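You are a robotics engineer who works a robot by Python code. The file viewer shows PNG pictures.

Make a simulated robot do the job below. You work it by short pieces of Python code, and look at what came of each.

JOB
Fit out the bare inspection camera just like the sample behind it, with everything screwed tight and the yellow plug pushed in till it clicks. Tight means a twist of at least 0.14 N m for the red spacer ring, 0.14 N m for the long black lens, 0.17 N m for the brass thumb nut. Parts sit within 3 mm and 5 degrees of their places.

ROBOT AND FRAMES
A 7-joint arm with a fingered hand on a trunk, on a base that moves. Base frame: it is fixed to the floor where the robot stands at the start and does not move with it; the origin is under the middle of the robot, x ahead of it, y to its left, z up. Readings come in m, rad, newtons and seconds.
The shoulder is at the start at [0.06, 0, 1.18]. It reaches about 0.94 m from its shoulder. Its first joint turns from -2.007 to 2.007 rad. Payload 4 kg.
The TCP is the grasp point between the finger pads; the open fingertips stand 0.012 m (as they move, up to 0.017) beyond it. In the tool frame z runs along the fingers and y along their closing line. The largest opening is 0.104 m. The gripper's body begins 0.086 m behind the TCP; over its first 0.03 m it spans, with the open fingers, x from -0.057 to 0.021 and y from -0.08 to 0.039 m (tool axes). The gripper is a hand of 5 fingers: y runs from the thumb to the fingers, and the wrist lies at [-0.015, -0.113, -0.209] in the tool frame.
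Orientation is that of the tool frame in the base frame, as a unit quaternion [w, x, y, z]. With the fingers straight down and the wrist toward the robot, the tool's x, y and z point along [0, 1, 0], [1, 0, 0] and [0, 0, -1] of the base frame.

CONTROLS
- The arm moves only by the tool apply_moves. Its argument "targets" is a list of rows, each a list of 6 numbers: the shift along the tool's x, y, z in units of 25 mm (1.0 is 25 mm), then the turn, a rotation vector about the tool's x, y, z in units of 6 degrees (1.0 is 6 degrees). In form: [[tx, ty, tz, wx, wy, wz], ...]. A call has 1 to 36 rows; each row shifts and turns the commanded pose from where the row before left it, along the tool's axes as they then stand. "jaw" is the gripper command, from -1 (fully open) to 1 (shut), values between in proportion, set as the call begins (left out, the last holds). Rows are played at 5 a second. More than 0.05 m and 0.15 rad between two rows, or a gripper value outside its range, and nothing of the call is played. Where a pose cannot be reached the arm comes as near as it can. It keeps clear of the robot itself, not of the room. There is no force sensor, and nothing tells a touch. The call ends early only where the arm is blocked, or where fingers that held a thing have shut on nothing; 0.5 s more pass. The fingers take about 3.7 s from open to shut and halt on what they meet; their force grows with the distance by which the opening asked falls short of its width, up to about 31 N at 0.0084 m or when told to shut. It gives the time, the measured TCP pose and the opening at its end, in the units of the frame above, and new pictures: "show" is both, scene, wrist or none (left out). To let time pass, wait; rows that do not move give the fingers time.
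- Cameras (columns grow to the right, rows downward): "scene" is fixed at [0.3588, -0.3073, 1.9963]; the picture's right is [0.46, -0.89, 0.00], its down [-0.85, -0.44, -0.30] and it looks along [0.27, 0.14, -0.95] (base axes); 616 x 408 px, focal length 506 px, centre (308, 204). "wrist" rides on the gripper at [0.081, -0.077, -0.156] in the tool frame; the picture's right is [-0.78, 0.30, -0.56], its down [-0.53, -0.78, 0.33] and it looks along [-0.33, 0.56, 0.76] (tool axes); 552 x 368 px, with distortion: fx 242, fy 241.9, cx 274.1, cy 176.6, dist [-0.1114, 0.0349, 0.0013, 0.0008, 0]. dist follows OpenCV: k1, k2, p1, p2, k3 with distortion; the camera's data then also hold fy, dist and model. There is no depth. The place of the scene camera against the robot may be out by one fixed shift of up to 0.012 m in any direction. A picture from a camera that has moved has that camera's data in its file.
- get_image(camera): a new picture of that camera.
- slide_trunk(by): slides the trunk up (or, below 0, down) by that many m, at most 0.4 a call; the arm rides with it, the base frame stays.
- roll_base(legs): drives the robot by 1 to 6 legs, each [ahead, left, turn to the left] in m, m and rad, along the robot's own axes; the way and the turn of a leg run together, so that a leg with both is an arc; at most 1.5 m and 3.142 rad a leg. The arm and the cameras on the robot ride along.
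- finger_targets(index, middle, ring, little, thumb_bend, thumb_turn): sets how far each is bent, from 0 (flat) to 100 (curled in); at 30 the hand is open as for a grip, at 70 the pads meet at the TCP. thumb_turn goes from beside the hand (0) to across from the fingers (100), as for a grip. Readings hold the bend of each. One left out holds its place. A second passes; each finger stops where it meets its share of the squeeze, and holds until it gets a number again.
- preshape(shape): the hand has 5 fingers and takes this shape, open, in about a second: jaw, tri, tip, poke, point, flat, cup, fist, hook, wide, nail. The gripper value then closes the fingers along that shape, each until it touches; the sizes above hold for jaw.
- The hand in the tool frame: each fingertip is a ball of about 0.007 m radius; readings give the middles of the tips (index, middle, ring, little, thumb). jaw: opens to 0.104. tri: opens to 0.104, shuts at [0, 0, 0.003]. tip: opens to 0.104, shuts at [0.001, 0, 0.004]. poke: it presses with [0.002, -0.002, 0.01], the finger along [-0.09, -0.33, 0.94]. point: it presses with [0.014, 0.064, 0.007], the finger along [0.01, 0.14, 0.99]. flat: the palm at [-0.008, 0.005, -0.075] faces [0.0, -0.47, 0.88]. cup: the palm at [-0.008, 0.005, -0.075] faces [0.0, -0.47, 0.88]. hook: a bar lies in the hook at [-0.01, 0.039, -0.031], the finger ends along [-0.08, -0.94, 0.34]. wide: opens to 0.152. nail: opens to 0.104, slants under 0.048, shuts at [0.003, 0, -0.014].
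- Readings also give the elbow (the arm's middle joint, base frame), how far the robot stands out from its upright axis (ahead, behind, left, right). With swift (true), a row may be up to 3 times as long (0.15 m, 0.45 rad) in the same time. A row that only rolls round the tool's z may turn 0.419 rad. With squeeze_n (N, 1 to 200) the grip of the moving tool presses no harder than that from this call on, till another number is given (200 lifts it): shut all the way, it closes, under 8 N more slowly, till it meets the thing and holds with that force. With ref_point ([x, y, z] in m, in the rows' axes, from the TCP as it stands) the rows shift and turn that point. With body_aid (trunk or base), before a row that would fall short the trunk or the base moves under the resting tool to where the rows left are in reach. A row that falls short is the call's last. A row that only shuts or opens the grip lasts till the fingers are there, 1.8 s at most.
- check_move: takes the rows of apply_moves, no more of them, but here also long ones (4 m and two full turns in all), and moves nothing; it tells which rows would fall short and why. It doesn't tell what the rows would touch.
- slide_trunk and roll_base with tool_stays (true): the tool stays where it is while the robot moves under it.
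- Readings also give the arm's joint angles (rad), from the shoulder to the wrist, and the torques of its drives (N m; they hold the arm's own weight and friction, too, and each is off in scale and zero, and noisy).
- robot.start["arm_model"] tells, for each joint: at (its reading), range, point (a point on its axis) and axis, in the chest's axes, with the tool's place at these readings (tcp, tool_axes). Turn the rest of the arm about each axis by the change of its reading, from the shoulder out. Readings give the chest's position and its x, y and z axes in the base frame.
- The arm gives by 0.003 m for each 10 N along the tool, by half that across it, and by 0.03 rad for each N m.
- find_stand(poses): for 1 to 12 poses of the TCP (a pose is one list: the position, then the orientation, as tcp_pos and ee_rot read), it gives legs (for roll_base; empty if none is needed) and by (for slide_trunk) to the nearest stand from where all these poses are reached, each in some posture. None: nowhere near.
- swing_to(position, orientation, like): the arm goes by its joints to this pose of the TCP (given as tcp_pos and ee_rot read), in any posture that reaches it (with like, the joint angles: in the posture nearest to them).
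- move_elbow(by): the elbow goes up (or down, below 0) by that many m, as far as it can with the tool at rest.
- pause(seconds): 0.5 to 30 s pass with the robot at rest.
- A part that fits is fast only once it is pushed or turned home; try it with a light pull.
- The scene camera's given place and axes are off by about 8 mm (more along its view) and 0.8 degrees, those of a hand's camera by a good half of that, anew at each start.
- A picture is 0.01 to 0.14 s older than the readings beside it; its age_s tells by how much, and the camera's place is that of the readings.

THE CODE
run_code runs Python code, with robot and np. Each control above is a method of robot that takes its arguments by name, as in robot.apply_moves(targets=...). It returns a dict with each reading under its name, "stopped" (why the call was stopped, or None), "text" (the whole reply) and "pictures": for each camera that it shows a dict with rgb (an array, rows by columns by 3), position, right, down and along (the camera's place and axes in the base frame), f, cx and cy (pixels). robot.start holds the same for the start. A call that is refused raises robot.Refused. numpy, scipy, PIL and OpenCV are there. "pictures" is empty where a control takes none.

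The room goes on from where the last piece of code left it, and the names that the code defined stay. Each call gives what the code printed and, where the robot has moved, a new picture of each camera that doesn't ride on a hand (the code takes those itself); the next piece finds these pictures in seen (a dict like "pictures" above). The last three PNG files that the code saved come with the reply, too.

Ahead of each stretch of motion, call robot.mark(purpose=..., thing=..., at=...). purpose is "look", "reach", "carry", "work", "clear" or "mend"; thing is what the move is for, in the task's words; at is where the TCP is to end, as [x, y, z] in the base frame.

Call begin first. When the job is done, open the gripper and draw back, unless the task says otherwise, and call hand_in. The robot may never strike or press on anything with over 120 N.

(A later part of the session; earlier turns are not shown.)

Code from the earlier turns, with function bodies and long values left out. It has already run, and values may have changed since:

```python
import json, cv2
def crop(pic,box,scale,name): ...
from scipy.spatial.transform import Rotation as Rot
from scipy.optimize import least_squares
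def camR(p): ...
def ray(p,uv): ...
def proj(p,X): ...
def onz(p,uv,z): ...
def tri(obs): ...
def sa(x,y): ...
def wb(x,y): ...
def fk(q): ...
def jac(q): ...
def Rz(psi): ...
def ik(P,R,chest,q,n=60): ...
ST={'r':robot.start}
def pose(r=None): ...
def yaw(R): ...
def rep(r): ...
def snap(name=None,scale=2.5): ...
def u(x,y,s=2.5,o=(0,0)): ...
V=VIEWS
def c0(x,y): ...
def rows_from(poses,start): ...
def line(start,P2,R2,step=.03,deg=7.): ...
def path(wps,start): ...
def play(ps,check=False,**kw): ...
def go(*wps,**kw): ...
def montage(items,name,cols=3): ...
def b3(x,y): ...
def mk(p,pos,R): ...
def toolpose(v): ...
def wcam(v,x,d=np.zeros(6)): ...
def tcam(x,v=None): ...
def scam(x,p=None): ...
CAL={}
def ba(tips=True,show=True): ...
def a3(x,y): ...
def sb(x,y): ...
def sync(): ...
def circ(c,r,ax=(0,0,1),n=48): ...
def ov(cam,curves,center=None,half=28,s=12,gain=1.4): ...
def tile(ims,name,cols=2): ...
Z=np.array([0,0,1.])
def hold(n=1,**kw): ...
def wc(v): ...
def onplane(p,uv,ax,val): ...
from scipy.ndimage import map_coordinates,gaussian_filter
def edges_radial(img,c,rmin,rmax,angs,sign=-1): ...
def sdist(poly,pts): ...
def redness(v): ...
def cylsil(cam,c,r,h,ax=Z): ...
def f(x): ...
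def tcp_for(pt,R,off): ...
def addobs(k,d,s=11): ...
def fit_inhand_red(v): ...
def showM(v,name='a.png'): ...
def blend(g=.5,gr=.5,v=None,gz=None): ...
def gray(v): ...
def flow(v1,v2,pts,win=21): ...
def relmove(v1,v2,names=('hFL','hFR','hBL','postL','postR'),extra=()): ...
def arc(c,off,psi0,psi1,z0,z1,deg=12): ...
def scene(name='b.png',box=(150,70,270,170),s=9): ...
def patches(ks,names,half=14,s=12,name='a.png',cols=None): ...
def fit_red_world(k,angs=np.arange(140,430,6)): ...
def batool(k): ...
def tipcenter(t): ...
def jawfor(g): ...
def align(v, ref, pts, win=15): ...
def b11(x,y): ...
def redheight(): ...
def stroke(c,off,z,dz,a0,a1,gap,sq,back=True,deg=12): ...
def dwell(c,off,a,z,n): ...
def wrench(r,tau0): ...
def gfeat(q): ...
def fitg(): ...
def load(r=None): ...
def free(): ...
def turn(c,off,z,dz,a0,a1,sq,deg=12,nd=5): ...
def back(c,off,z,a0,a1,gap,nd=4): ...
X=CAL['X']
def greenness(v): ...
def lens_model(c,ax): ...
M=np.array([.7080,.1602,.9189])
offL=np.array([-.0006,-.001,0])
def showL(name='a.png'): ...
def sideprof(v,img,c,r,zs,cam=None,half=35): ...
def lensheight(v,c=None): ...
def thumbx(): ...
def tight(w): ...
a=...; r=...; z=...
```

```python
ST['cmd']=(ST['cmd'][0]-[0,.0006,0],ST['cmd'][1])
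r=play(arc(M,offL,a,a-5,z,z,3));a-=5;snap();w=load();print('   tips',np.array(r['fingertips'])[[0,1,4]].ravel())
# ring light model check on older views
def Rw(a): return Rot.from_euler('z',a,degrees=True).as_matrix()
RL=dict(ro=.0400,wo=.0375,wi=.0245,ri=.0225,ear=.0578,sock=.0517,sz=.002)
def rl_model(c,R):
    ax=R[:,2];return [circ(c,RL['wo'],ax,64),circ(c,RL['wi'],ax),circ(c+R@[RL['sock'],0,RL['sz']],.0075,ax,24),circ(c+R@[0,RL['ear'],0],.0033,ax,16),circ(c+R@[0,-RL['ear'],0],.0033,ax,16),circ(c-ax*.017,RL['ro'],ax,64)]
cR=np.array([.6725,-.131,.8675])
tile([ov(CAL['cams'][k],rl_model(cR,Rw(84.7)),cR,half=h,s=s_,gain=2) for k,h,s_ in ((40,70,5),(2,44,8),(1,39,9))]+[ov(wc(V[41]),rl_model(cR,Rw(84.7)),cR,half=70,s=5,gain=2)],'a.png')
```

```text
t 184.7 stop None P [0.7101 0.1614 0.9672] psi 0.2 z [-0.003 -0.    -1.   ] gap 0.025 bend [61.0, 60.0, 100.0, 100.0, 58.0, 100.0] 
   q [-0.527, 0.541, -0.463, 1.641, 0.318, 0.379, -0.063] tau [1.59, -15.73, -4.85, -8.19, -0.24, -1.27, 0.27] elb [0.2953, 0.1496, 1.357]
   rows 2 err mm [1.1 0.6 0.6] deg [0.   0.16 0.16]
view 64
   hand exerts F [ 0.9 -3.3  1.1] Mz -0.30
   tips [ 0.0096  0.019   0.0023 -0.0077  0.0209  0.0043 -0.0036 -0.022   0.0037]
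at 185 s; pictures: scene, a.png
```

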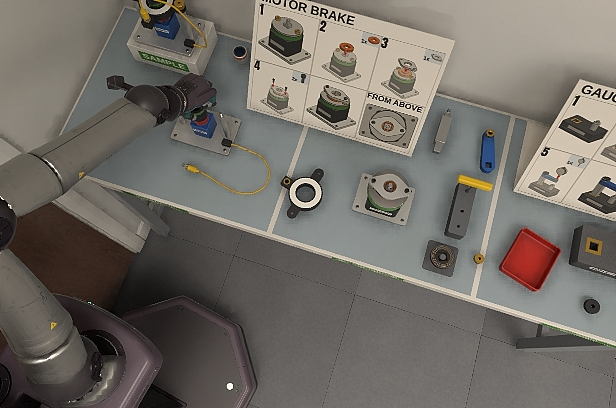

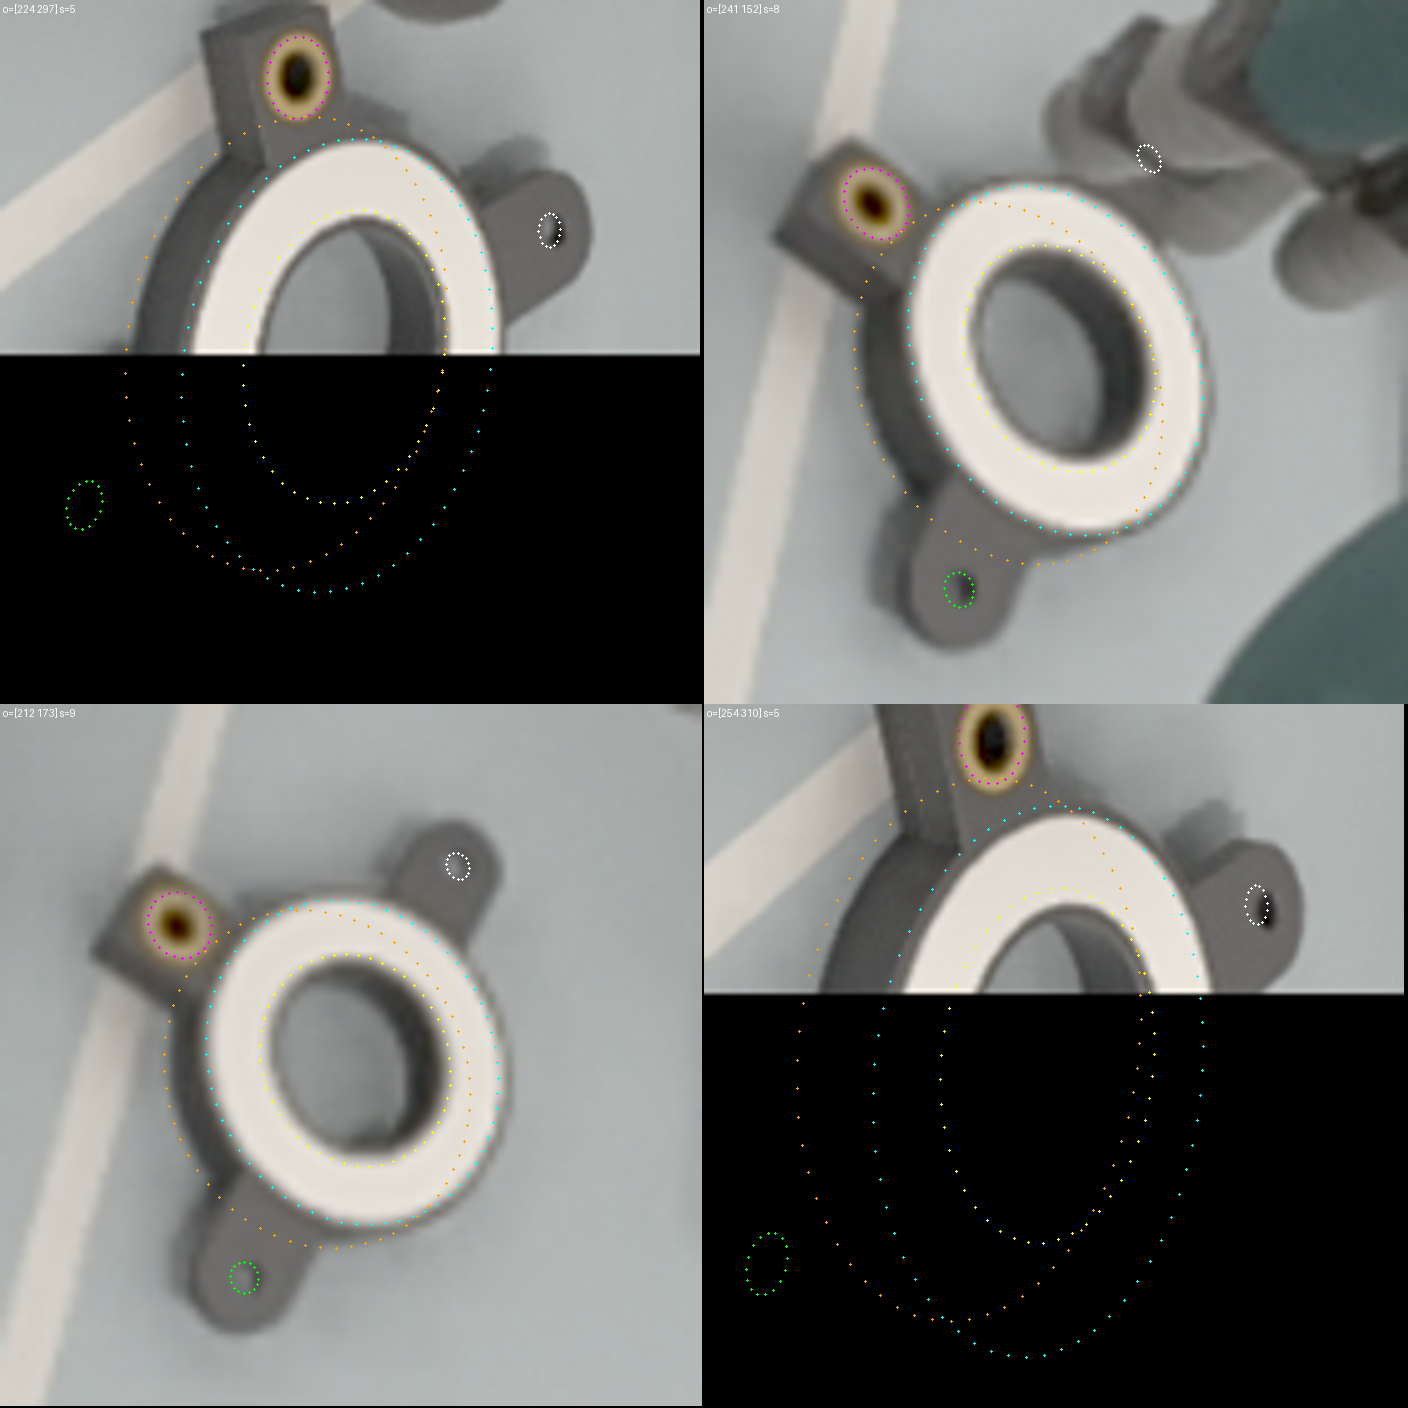

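```python
robot.mark(purpose='clear',thing='long black lens',at=[.706,.15,1.008])
P0=ST['cmd'][0]
ps=dwell(M,offL,a,z+.0002,4);ps+=path([([P0[0],P0[1],.995],a,.015),([.705,.15,1.008],a-5)],ps[-1])
play(ps,jaw=jawfor(.046));snap('c.png');free()
cR=np.array([.6732,-.1313,.868])
robot.mark(purpose='reach',thing='ring light',at=[.673,-.131,.865])
go(([.69,.03,1.0],-22,.03,8),([.677,-.095,.96],-43,.03,8),(tcp_for([cR[0],cR[1],.915],-50,offL),-50,.02),jaw=-1)
snap('a.png');free();print(ST['r']['fingertips'])
tile([ov(wc(V[-1]),rl_model(cR,Rw(84.7)),cR,half=90,s=6,gain=2)],'b.png')
```

```text
t 187.5 stop None P [0.7074 0.1496 1.0073] psi -5.4 z [ 0.  0. -1.] gap 0.0465 bend [52.0, 52.0, 95.0, 96.0, 52.0, 100.0] 
   q [-0.625, 0.499, -0.599, 1.606, 0.244, 0.489, 0.087] tau [-0.74, -14.11, -3.26, -8.33, -0.09, -0.73, 0.13] elb [0.2756, 0.1581, 1.3652]
   rows 7 err mm [ 2.4 -0.4 -0.7] deg [ 0.    0.   -0.35]
view 65
t 190.6 stop None P [ 0.6752 -0.13    0.9155] psi -50.0 z [-0.001  0.004 -1.   ] gap 0.0976 bend [31.0, 30.0, 95.0, 96.0, 33.0, 97.0] 
   q [-0.333, 0.756, -0.82, 1.674, 0.375, 0.375, 0.379] tau [-0.59, -15.37, -4.74, -6.65, -0.13, -0.79, 0.13] elb [0.3684, 0.1384, 1.3147]
   rows 13 err mm [0.9 1.7 0.5] deg [ 0.22  0.08 -0.01]
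view 66
[[0.0082, 0.0582, 0.0031], [-0.0077, 0.0588, 0.0031], [-0.0253, -0.0072, -0.0559], [-0.0366, -0.0092, -0.0615], [0.0006, -0.0604, 0.0016]]
at 191 s; pictures: scene, c.png, a.png, b.png
```

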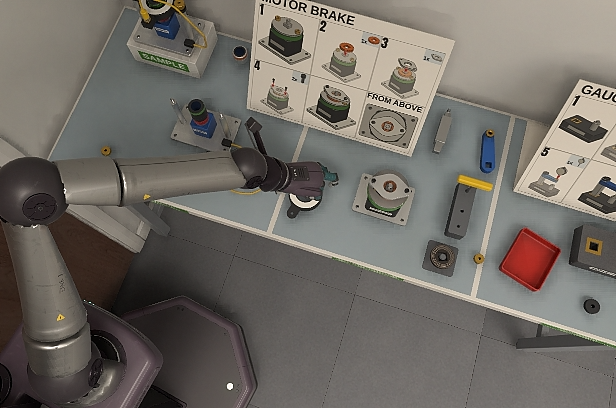

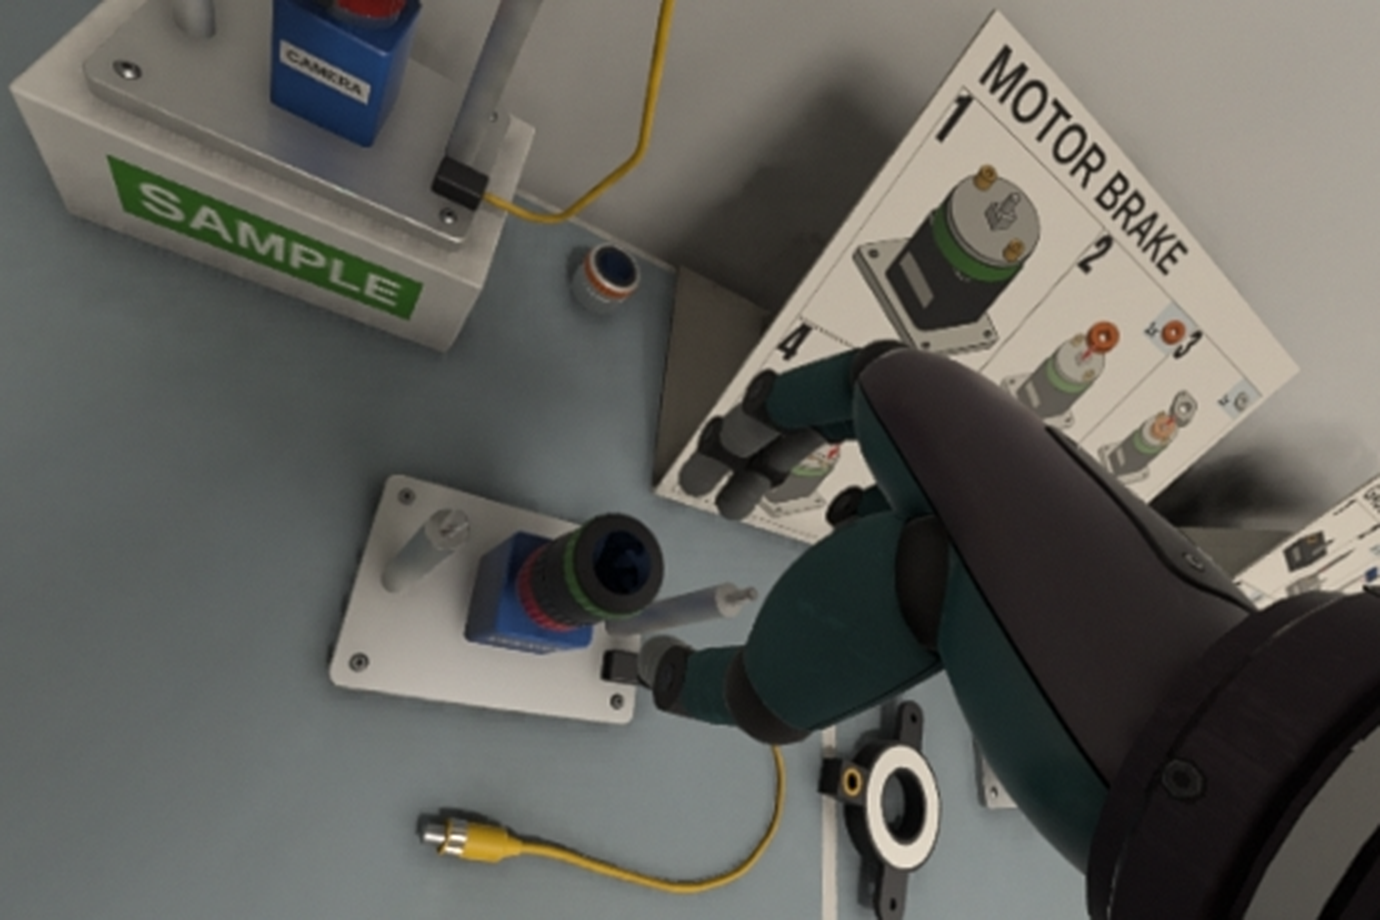

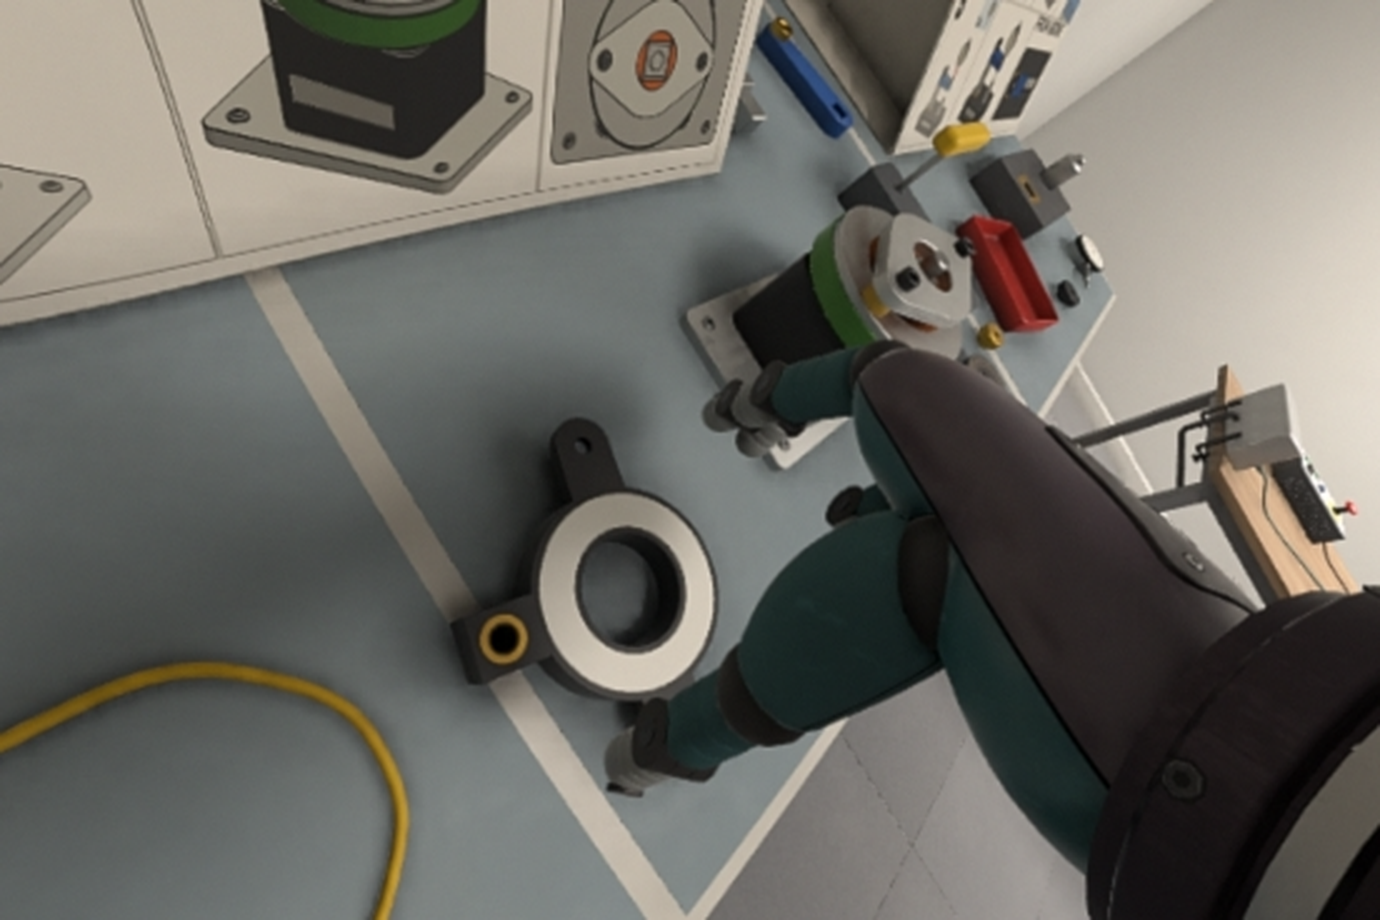

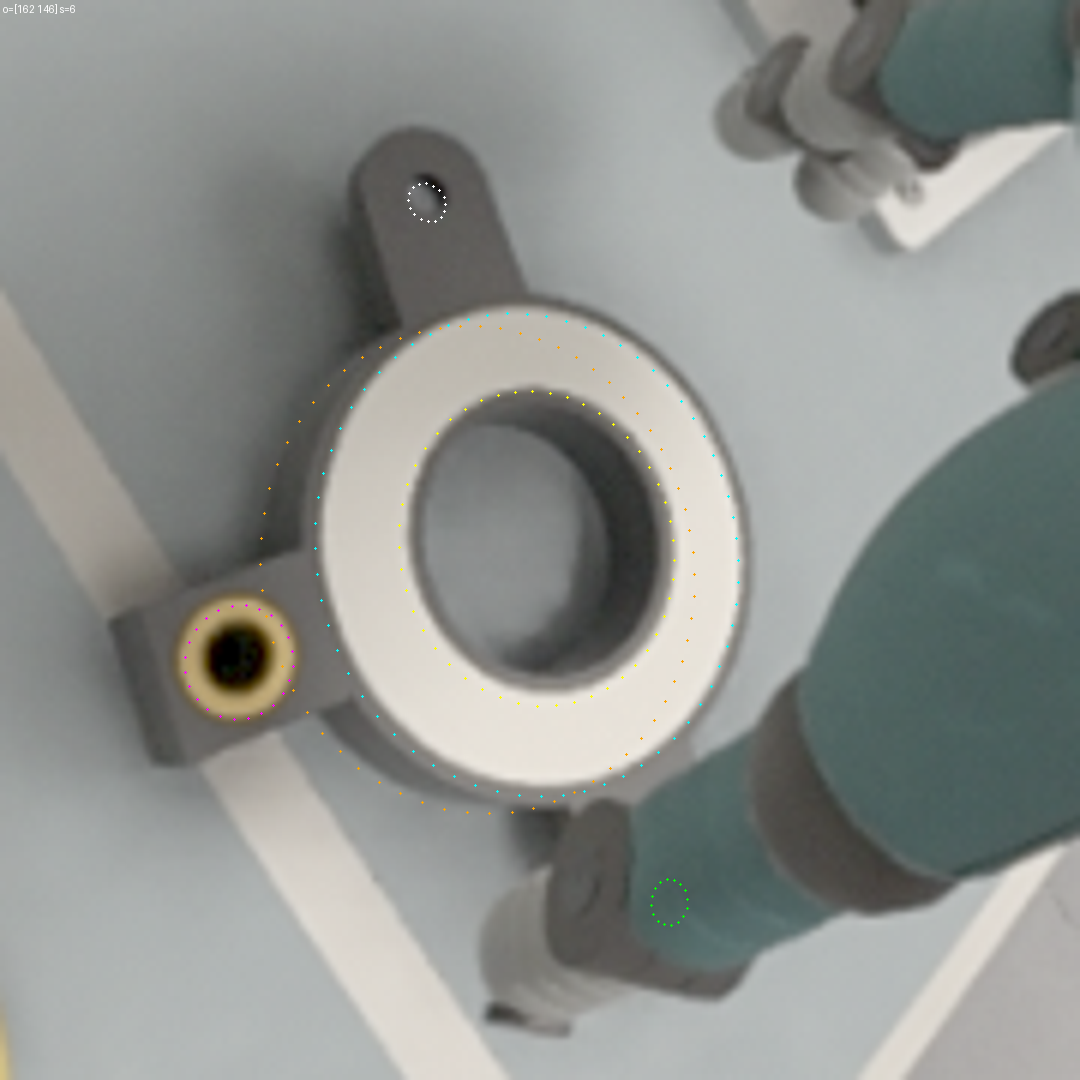

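```python
def lin(v): return gaussian_filter(v['rgb'].astype(float).mean(2),.3)
def yellowness(v):
    a=v['rgb'].astype(float);return (a[...,0]+a[...,1])/2-a[...,2]
def find_edges(img,q,sign,rng=3,thr=3):
    # q closed curve of pixels; sign=+1 when brighter outward
    t=np.roll(q,-1,0)-np.roll(q,1,0);n=np.c_[t[:,1],-t[:,0]];n/=np.linalg.norm(n,axis=1)[:,None]
    if ((q-q.mean(0))*n).sum()<0:n=-n
    rs=np.arange(-rng-1,rng+1.01,.1);pts=q[:,None]+n[:,None]*rs[None,:,None]
    pr=map_coordinates(img,[pts[...,1],pts[...,0]],order=1,mode='nearest');g=sign*np.gradient(gaussian_filter(pr,(0,5)),axis=1)*10
    g=g[:,10:-10];i=g.argmax(1);ok=(g.max(1)>thr)&(i>0)&(i<g.shape[1]-1)&(q[:,0]>3)&(q[:,1]>3)&(q[:,0]<img.shape[1]-4)&(q[:,1]<img.shape[0]-4)
    return q+n*rs[10:-10][i][:,None],n,ok
def edgefit(model,x0,sig,views,rngs=(4,2,1.2),sd=.3):
    # model(x,j)-> list of (curve, image kind, sign, thr)
    x=np.array(x0,float);x0=x.copy();sig=np.array(sig,float);cache={}
    for rng in rngs:
        D=[]
        for j,cam in enumerate(views):
            for cv,kind,sg,thr in model(x,j):
                if (j,kind) not in cache: cache[j,kind]=kind(cam)
                D.append(find_edges(cache[j,kind],proj(cam,cv[:-1]),sg,rng,thr))
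        def f(x):
            res=[];i=0
            for j,cam in enumerate(views):
                for cv,*_ in model(x,j):
                    e,n,ok=D[i];i+=1;res.append((((proj(cam,cv[:-1])-e)*n).sum(1))[ok]/sd)
            return np.r_[np.concatenate(res),(x-x0)/sig]
        s=least_squares(f,x,x_scale=sig,loss='cauchy',f_scale=1.5);x=s.x
    return x,np.sqrt(np.diag(np.linalg.inv(s.jac.T@s.jac))),np.median(np.abs(s.fun))*sd,len(s.fun)
def rl_curves(c,R,d):
    ax=R[:,2];return [(circ(c,d[0],ax,64),lin,-1,15),(circ(c,d[1],ax,48),lin,1,15),(circ(c+R@[d[2],0,d[3]],d[4],ax,32),yellowness,-1,8),(circ(c+R@[d[2],0,d[3]],d[5],ax,24),yellowness,1,8)]
ks=[66,65,2,1,40];cams=[CAL['cams'].get(k) or wc(V[k]) for k in ks]
x,sd,res,n=edgefit(lambda x,j:rl_curves(x[:3]+x[10+3*j:13+3*j],Rw(x[3]),x[4:10]),np.r_[cR,84.7,.0375,.0235,.0517,.001,.0078,.0045,np.zeros(15)],[.003]*3+[2]+[.002]*6+[.0007]*15,cams)
print(x,sd[:10],res,n);RD=x[4:10].copy();cR=x[:3].copy();aR=x[3];cR66=cR+x[10:13]
RL.update(wo=RD[0],wi=RD[1],sock=RD[2],sz=RD[3],ro=.039)
tile([ov(cams[j],rl_model(cR+x[10+3*j:13+3*j],Rw(aR)),cR,half=h,s=s_,gain=2) for j,h,s_ in ((0,80,5),(1,50,8))],'b.png')
print('nut2',tri([(CAL['cams']['S'],u(263,279,18,(465,243))),(wc(V[66]),u(994,334))]))
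print('T key',tri([(CAL['cams']['S'],u(727,514,5,(330,80))),(wc(V[66]),u(962,139))]))
print('brake top',tri([(CAL['cams']['S'],u(298,532,5,(330,80))),(wc(V[66]),u(936,265))]))
```

```text
[ 0.6736 -0.1314  0.868  84.917   0.0371  0.0237  0.0521 -0.      0.0082  0.0044  0.0006 -0.0006  0.001  -0.     -0.0001 -0.001   0.0003  0.0001
 -0.0009 -0.0005  0.0004  0.0001 -0.0003  0.      0.0006] [0.0005 0.0006 0.0011 0.1032 0.0001 0.0001 0.0002 0.0002 0.0001 0.0001] 0.11025922814943603 801
nut2 (array([ 0.7185, -0.5494,  0.8639]), [array([ 0.4, -0.7]), array([0.1, 0.9])])
T key (array([ 0.8439, -0.4608,  0.9427]), [array([ 0.1, -0.5]), array([0.1, 0.7])])
brake top (array([ 0.7463, -0.2978,  0.9527]), [array([ 0.3, -0.7]), array([0.2, 1.5])])
at 191 s; pictures: b.png
```

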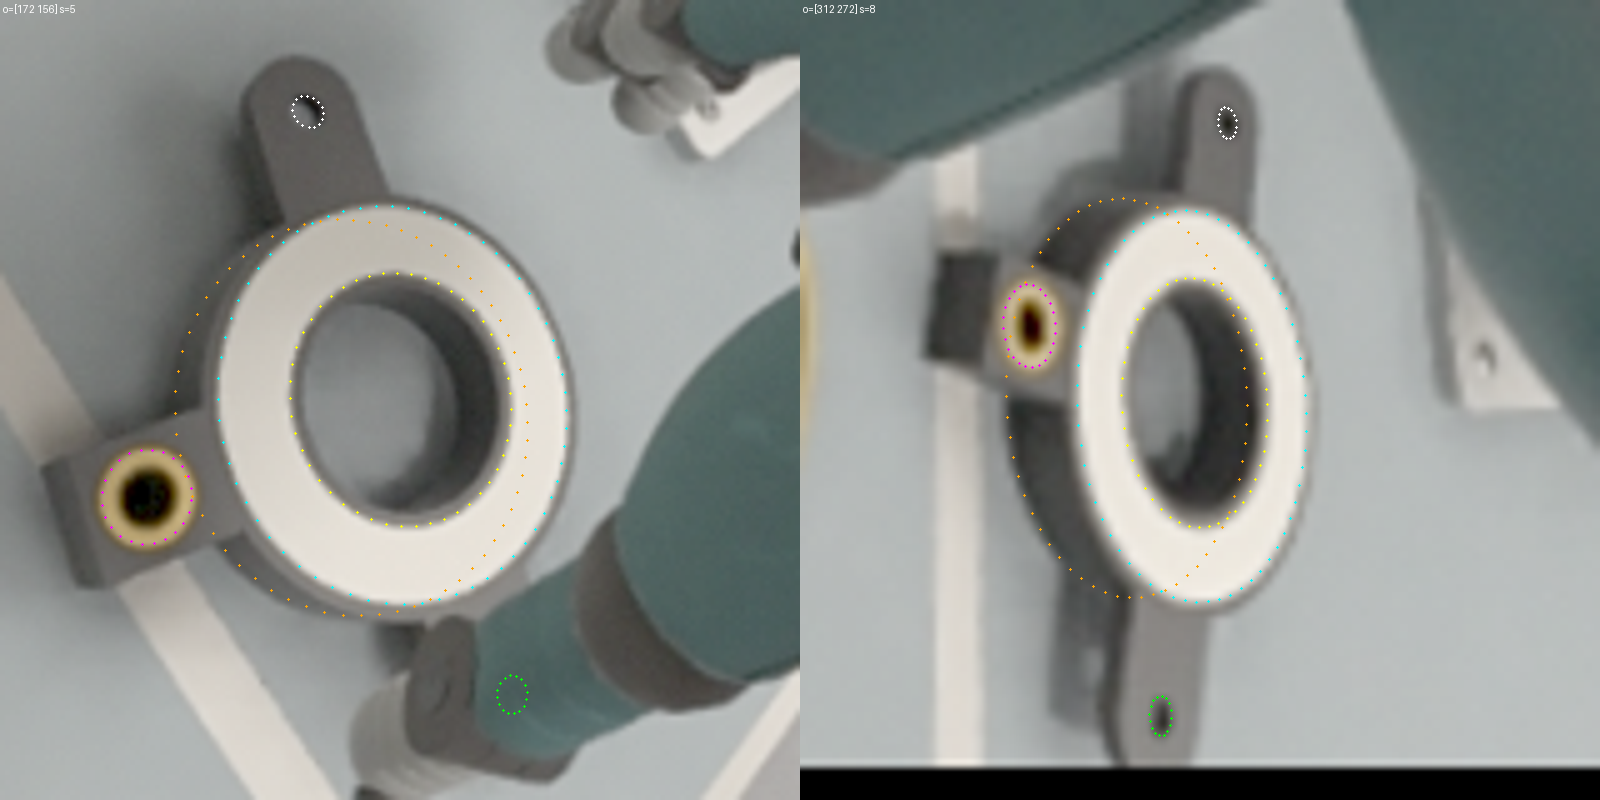

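```python
blend(.5,.3,V[-1])
c=np.array([.674,-.1317,.868])
go((tcp_for([c[0],c[1],.864],-50,offL),-50,.017));snap()
r=play(dwell(c,offL,-50,.8639,8),jaw=1,squeeze_n=20);snap();load();print(np.array(r['fingertips'])[[0,1,4]].ravel(),tipcenter(r['fingertips']))
def fit_rl(cam,c,a,R0_=None,rngs=(5,2,1.2)):
    R0_=Rw(a) if R0_ is None else R0_
    x,sd,res,n=edgefit(lambda x,j:rl_curves(x[:3],Rot.from_rotvec(x[3:]).as_matrix()@R0_,RD),np.r_[c,0,0,0],[.004]*3+[.06]*3,[cam],rngs)
    R=Rot.from_rotvec(x[3:]).as_matrix()@R0_;print('RL c',x[:3],'axis',R[:,2],'az %.2f'%np.degrees(np.arctan2(R[1,0],R[0,0])),'sd',sd*[1e3,1e3,1e3,57,57,57],round(res,2),n);return x[:3],R
ims=[]
for k in (-2,-1):
    c_,R_=fit_rl(wc(V[k]),c,aR);ims.append(ov(wc(V[k]),rl_model(c_,R_),c_,half=95,s=4,gain=2))
tile(ims,'b.png')
```

```text
t 194.2 stop None P [ 0.6753 -0.1319  0.8642] psi -50.3 z [-0.001  0.004 -1.   ] gap 0.0976 bend [31.0, 30.0, 95.0, 96.0, 33.0, 97.0] 
   q [-0.279, 0.838, -0.742, 1.688, 0.412, 0.271, 0.377] tau [-0.02, -15.86, -4.85, -6.31, 0.01, -0.87, 0.06] elb [0.3909, 0.1323, 1.2934]
   rows 4 err mm [0.2 0.2 0.2] deg [ 0.22  0.08 -0.27]
view 67
t 197.7 stop None P [ 0.6757 -0.1321  0.8637] psi -50.3 z [-0.001  0.004 -1.   ] gap 0.0744 bend [43.0, 43.0, 100.0, 100.0, 40.0, 99.0] 
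   q [-0.278, 0.84, -0.74, 1.686, 0.412, 0.271, 0.377] tau [-0.23, -16.85, -5.09, -6.19, -0.02, -0.83, 0.12] elb [0.3909, 0.1323, 1.2934]
   rows 8 err mm [ 0.6 -0.  -0.2] deg [ 0.22  0.08 -0.27]
view 68
   hand exerts F [-0.1 -0.   0.7] Mz 0.02
[ 0.0083  0.0418  0.0042 -0.0091  0.0415  0.004  -0.0002 -0.0459  0.0035] (array([ 0.0003, -0.0017]), np.float64(0.04421226151765194))
RL c [ 0.6735 -0.1323  0.8677] axis [0.0046 0.0015 1.    ] az 84.71 sd [0.0514 0.2532 0.3867 0.2589 0.2981 0.1351] 0.21 146
RL c [ 0.6732 -0.1322  0.8675] axis [0.0041 0.0053 1.    ] az 84.58 sd [0.0574 0.3377 0.4909 0.3138 0.3144 0.1767] 0.25 146
at 198 s; pictures: scene, b.png
```

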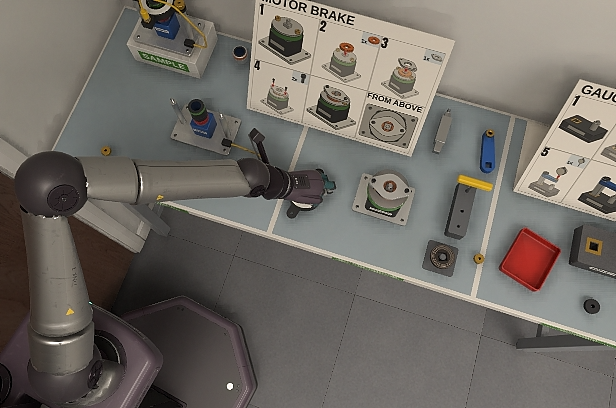

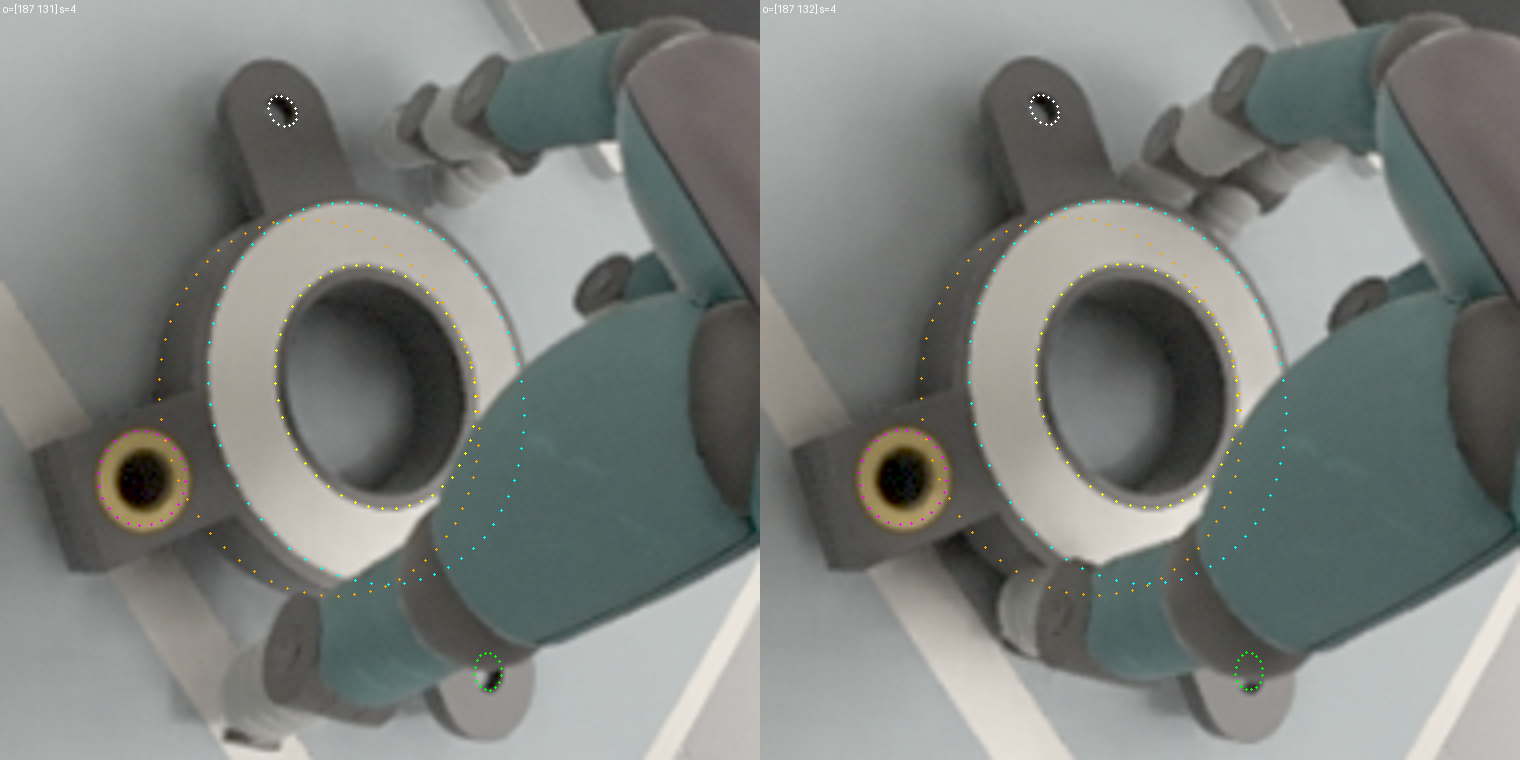

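```python
PC=(X['shdL']+X['shdR'])/2;d=X['shdL']-X['shdR'];AZ=np.degrees(np.arctan2(d[1],d[0]))+90;print(PC,AZ,np.linalg.norm(d))
offG=np.array([.0002,-.0016,0]);psiG=AZ-84.7-50.3
T=tcp_for([PC[0],PC[1],.997],psiG,offG)
robot.mark(purpose='carry',thing='ring light',at=[float(T[0]),float(T[1]),.964])
blend(.3,.3,V[-1])
go(([.675,-.13,.90],-48,.018),([.68,-.08,.97],-22,.03,8),([.69,.02,1.01],15,.03,8),([.705,.135,1.012],48,.03,8),([T[0],T[1],1.006],psiG,.015),(T,psiG,.01))
snap('a.png');load();print(np.array(ST['r']['fingertips'])[[0,1,4]].ravel(),tipcenter(ST['r']['fingertips']))
P,R=V[-1]['TP'];c_,R_=fit_rl(wc(V[-1]),P+R@[0,-.0016,-.004],AZ)
patches([len(V)-1],['hFL','hFR','hBL','shdL','shdR','nut','shFL','shFR'],half=20,s=9,cols=4,name='b.png')
```

```text
[0.7081 0.1603 0.9626] 189.78341468176635 0.11554796310873774
t 202.2 stop None P [0.707  0.1605 0.9962] psi 54.7 z [ 0.003  0.003 -1.   ] gap 0.0744 bend [43.0, 43.0, 100.0, 100.0, 40.0, 99.0] 
   q [0.204, 0.6, 0.302, 1.417, 0.487, 0.798, -1.225] tau [-1.04, -16.89, 0.82, -8.58, 0.62, -0.2, 0.16] elb [0.3313, 0.0217, 1.3478]
   rows 20 err mm [-2.2 -1.  -0.8] deg [ 0.18 -0.18 -0.06]
view 69
   hand exerts F [0.  0.1 0.6] Mz -0.00
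[ 0.0083  0.0418  0.0042 -0.0091  0.0415  0.004  -0.0002 -0.0459  0.0035] (array([ 0.0003, -0.0017]), np.float64(0.04421226151765194))
Traceback (most recent call last):
  File "code47", line 9, in <module>
    P,R=V[-1]['TP'];c_,R_=fit_rl(wc(V[-1]),P+R@[0,-.0016,-.004],AZ)
        ~~~~~^^^^^^
KeyError: 'TP'
at 202 s; pictures: scene, a.png
```

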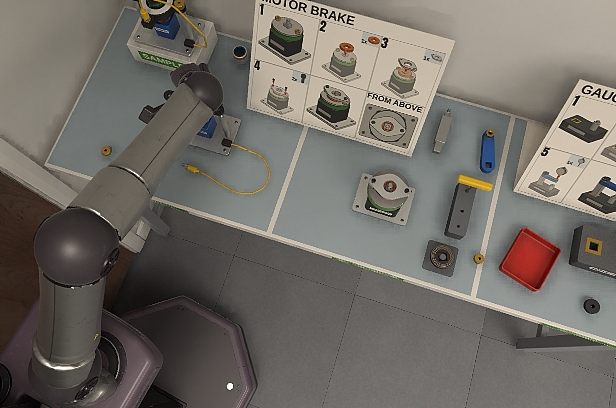

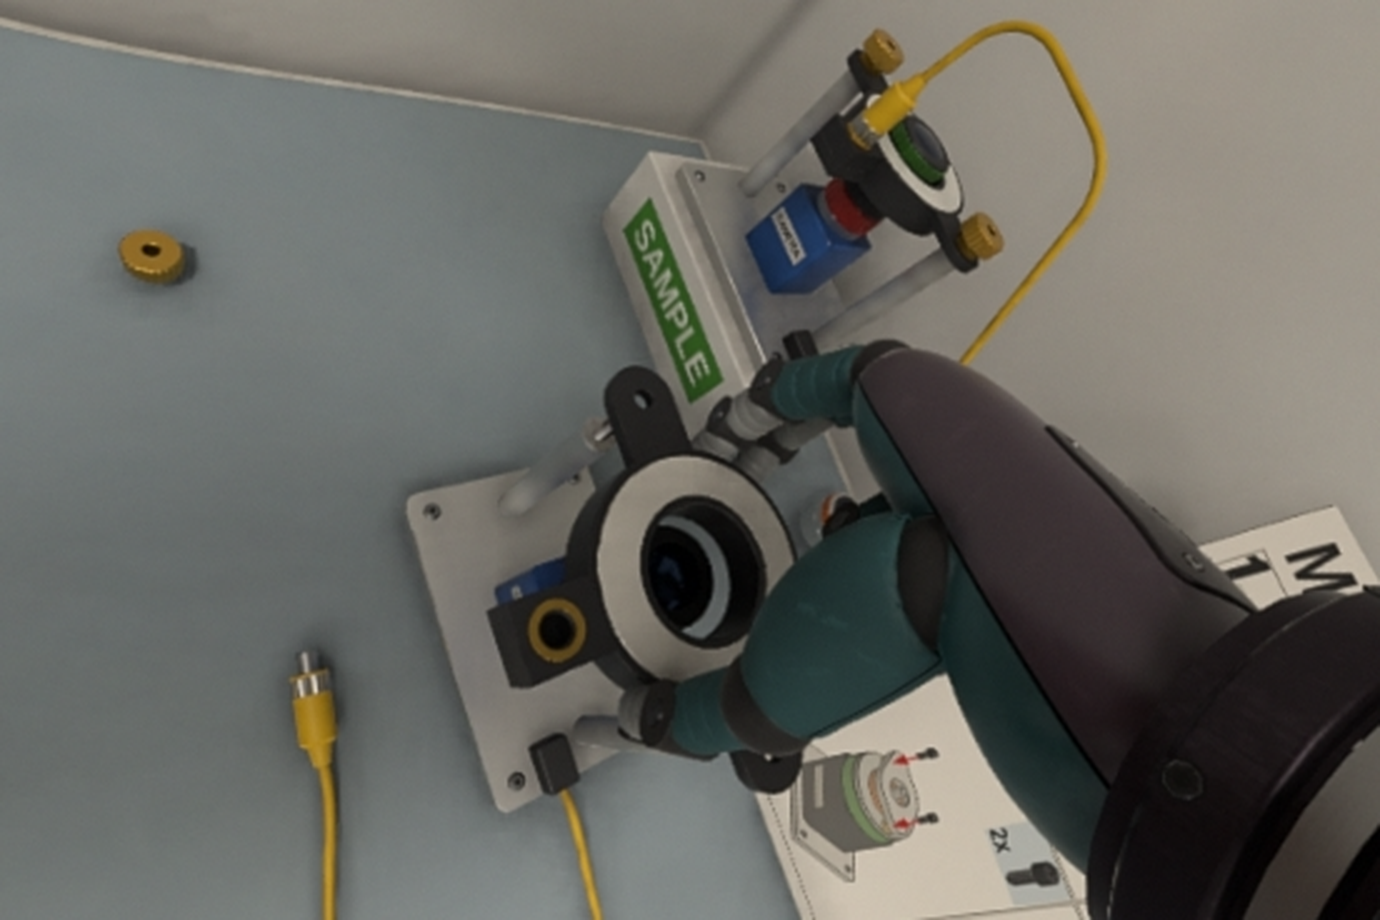

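```python
_snap=snap
def snap(name=None,scale=2.5):
    v=_snap(name,scale);v['TP']=toolpose(v);return v
V[-1]['TP']=toolpose(V[-1])
def ortho(cam,c,h,res=.00025):
    g=np.arange(-h,h+1e-9,res);gx,gy=np.meshgrid(g,g);q=proj(cam,np.c_[c[0]+gx.ravel(),c[1]+gy.ravel(),np.full(gx.size,c[2])])
    return np.log(8+map_coordinates(lin(cam),[q[:,1],q[:,0]],order=1,mode='nearest')).reshape(gx.shape).astype(np.float32)
def locate(k,refs,pts,minc=.8,verbose=True):
    v=V[k];c=wc(v);Xs=[];uv=[];info=[]
    for p in pts:
        n=p if isinstance(p,str) else '.';p=CAL['X'][p] if isinstance(p,str) else p;best=None
        for ref in refs:
            t=ortho(CAL['cams'][ref],p,.008);im=ortho(c,p,.013);m=cv2.matchTemplate(im,t,cv2.TM_CCOEFF_NORMED);j,i=np.unravel_index(m.argmax(),m.shape)
            if best is None or m.max()>best[0]: best=(m.max(),np.array([i-20,j-20,0])*.00025)
        info.append((n,round(float(best[0]),2),(best[1][:2]*1e3).tolist()))
        if best[0]>minc: Xs.append(p);uv.append(proj(c,p+best[1])[0])
    if verbose: print(info)
    s=least_squares(lambda d:np.r_[(proj(wcam(v,CAL['x'],d),Xs)-np.array(uv)).ravel()/.2,d/np.array([.0006]*3+[.0015]*3)],np.zeros(6),x_scale=.001,loss='cauchy',f_scale=2)
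    CAL['cams'][k]=wcam(v,CAL['x'],s.x);P,R=batool(k);print('located',P,'psi %.2f'%yaw(R),R[:,2],'corr',(s.x*1e3).round(1));return CAL['cams'][k]
addobs(69,{})
ex=Rw(AZ-180)
CORN=[np.r_[PC[:2],.8585]+ex@[sx*.047,sy*.072,0] for sx,sy in((-1,1),(-1,-1))]
k=len(V)-1
cam=locate(k,[39],['hFL','hFR','nut','shFL','snut']+CORN)
P,R=batool(k);c_,R_=fit_rl(cam,P+R@[0,-.0016,-.004],AZ)
print('in hand',R.T@(c_-P),'tip centre in world',P+R@[.0003,-.0017,.004])
def showG(cam,c_,R_,name='a.png'):
    ov(cam,rl_model(c_,R_)+[circ(X['shdL'],.007,n=24),circ(X['shdL']+Z*.0145,.0025,n=16),circ(X['shdR']+Z*.0145,.0025,n=16),circ(np.r_[M[:2],.9765],.0176)],c_,half=100,s=6,gain=2).save(name)
showG(cam,c_,R_)
```

```text
[('hFL', 0.98, [0.75, 0.5]), ('hFR', 0.98, [0.75, 0.25]), ('nut', 0.99, [0.5, 0.5]), ('shFL', 0.95, [1.0, 1.25]), ('snut', 0.98, [2.2500000000000004, 1.25]), ('.', 0.97, [0.25, 0.25]), ('.', 0.97, [0.5, 0.0])]
located [0.7058 0.1612 0.9953] psi 54.74 [ 0.0024  0.0014 -1.    ] corr [-0.3 -0.3 -0.5 -0.1  1.  -0.1]
RL c [0.7057 0.159  0.9989] axis [-0.0079  0.0011  1.    ] az -169.89 sd [0.2265 0.0702 0.3422 0.2816 0.2412 0.1068] 0.2 143
in hand [-0.0012 -0.0018 -0.0036] tip centre in world [0.7046 0.16   0.9913]
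at 202 s; pictures: a.png
```

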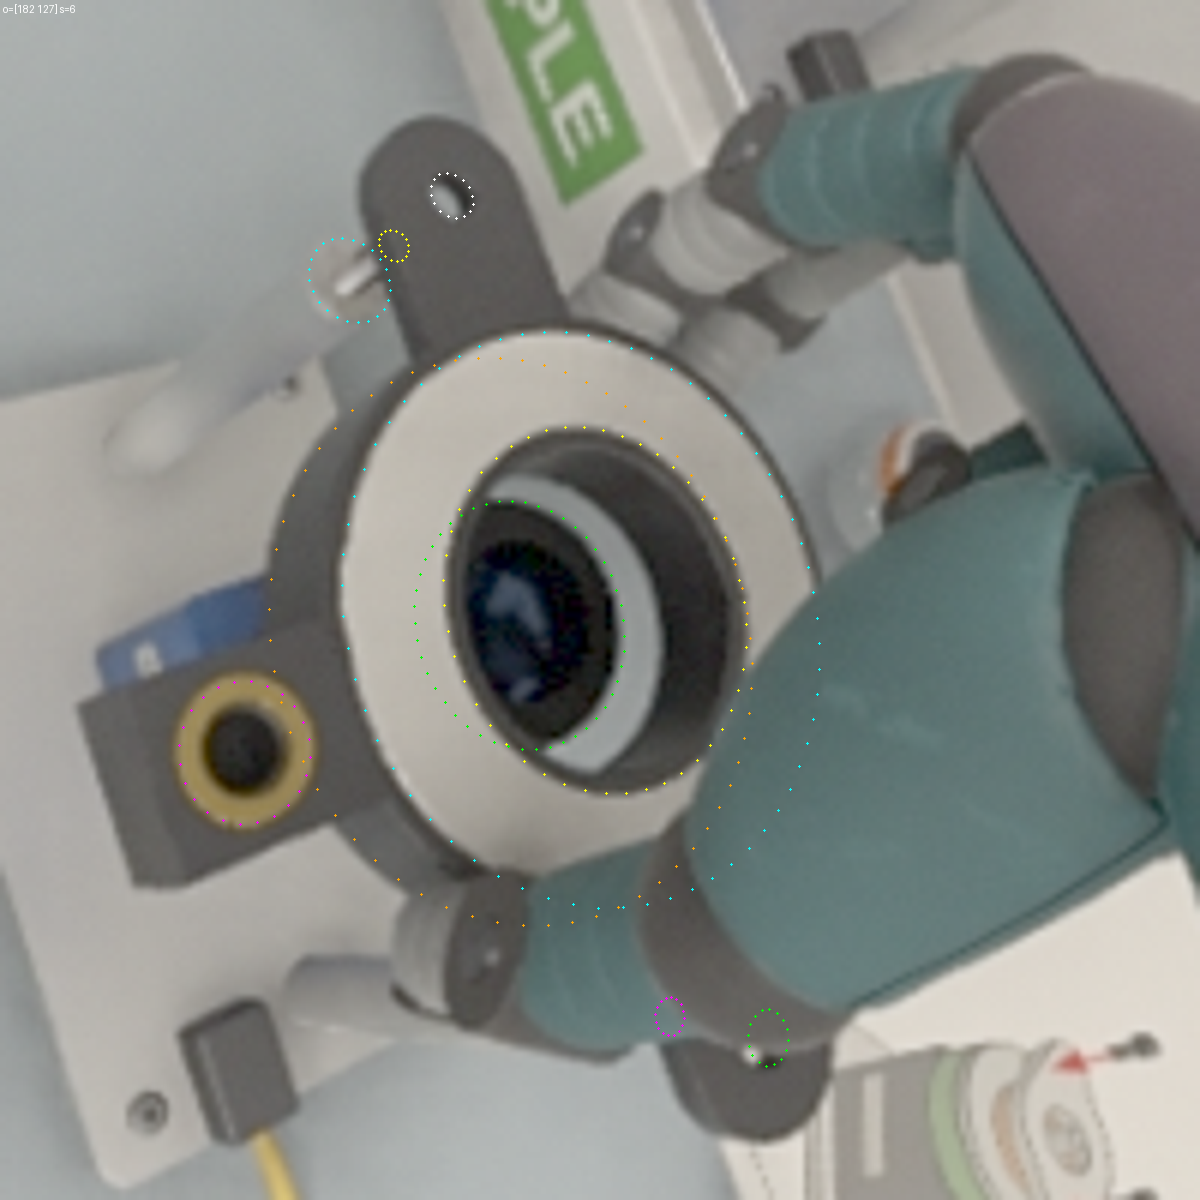

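```python
def rel(dp,dyaw=0,n=1,about=None,rv=None):
    P,R=ST['cmd'];dp=np.array(dp,float);rv=np.radians([0,0,dyaw]) if rv is None else np.array(rv);about=P if about is None else np.array(about)
    return [(about+Rot.from_rotvec(rv*k/n).apply(P-about)+dp*k/n,Rot.from_rotvec(rv*k/n).as_matrix()@R) for k in range(1,n+1)]
ST['cmd']=batool(len(V)-1)
ps=rel([.0024,.0012,-.003],-.3);ps+=line(ps[-1],ps[-1][0]-Z*.009,ps[-1][1],.0045)
play(ps);snap();load()
def measG(name='a.png'):
    k=len(V)-1;cam=locate(k,[39],['hFL','hFR','nut','shFL','snut']+CORN);P,R=batool(k);c_,R_=fit_rl(cam,P+R@[-.001,-.0018,-.004],AZ);print('offset from posts mm',((c_-PC)*1e3).round(1));showG(cam,c_,R_,name);return c_,R_
c_,R_=measG()
```

```text
t 203.3 stop None P [0.7103 0.1627 0.9827] psi 54.7 z [ 0.002 -0.001 -1.   ] gap 0.0744 bend [43.0, 43.0, 100.0, 100.0, 40.0, 99.0] 
   q [0.201, 0.627, 0.304, 1.414, 0.485, 0.778, -1.234] tau [-0.19, -17.44, 1.56, -8.29, 0.79, -0.37, 0.11] elb [0.3406, 0.0186, 1.3426]
   rows 3 err mm [ 2.1  0.3 -0.6] deg [-0.11  0.03  0.28]
view 70
   hand exerts F [0.5 0.3 0.8] Mz 0.04
[('hFL', 0.98, [0.0, 0.25]), ('hFR', 0.99, [0.25, 0.25]), ('nut', 0.99, [0.5, 0.0]), ('shFL', 0.96, [0.25, 0.0]), ('snut', 0.97, [0.5, 0.5]), ('.', 0.98, [-0.25, 0.0]), ('.', 0.98, [0.25, 0.0])]
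located [0.7097 0.1623 0.983 ] psi 54.71 [ 0.0003  0.     -1.    ] corr [-0.1 -0.2  0.   0.7  1.1  0.4]
RL c [0.7096 0.1601 0.9867] axis [-0.0056  0.0025  1.    ] az -170.69 sd [0.2187 0.0657 0.3335 0.277  0.2362 0.121 ] 0.18 142
offset from posts mm [ 1.5 -0.1 24.1]
at 203 s; pictures: scene, a.png
```

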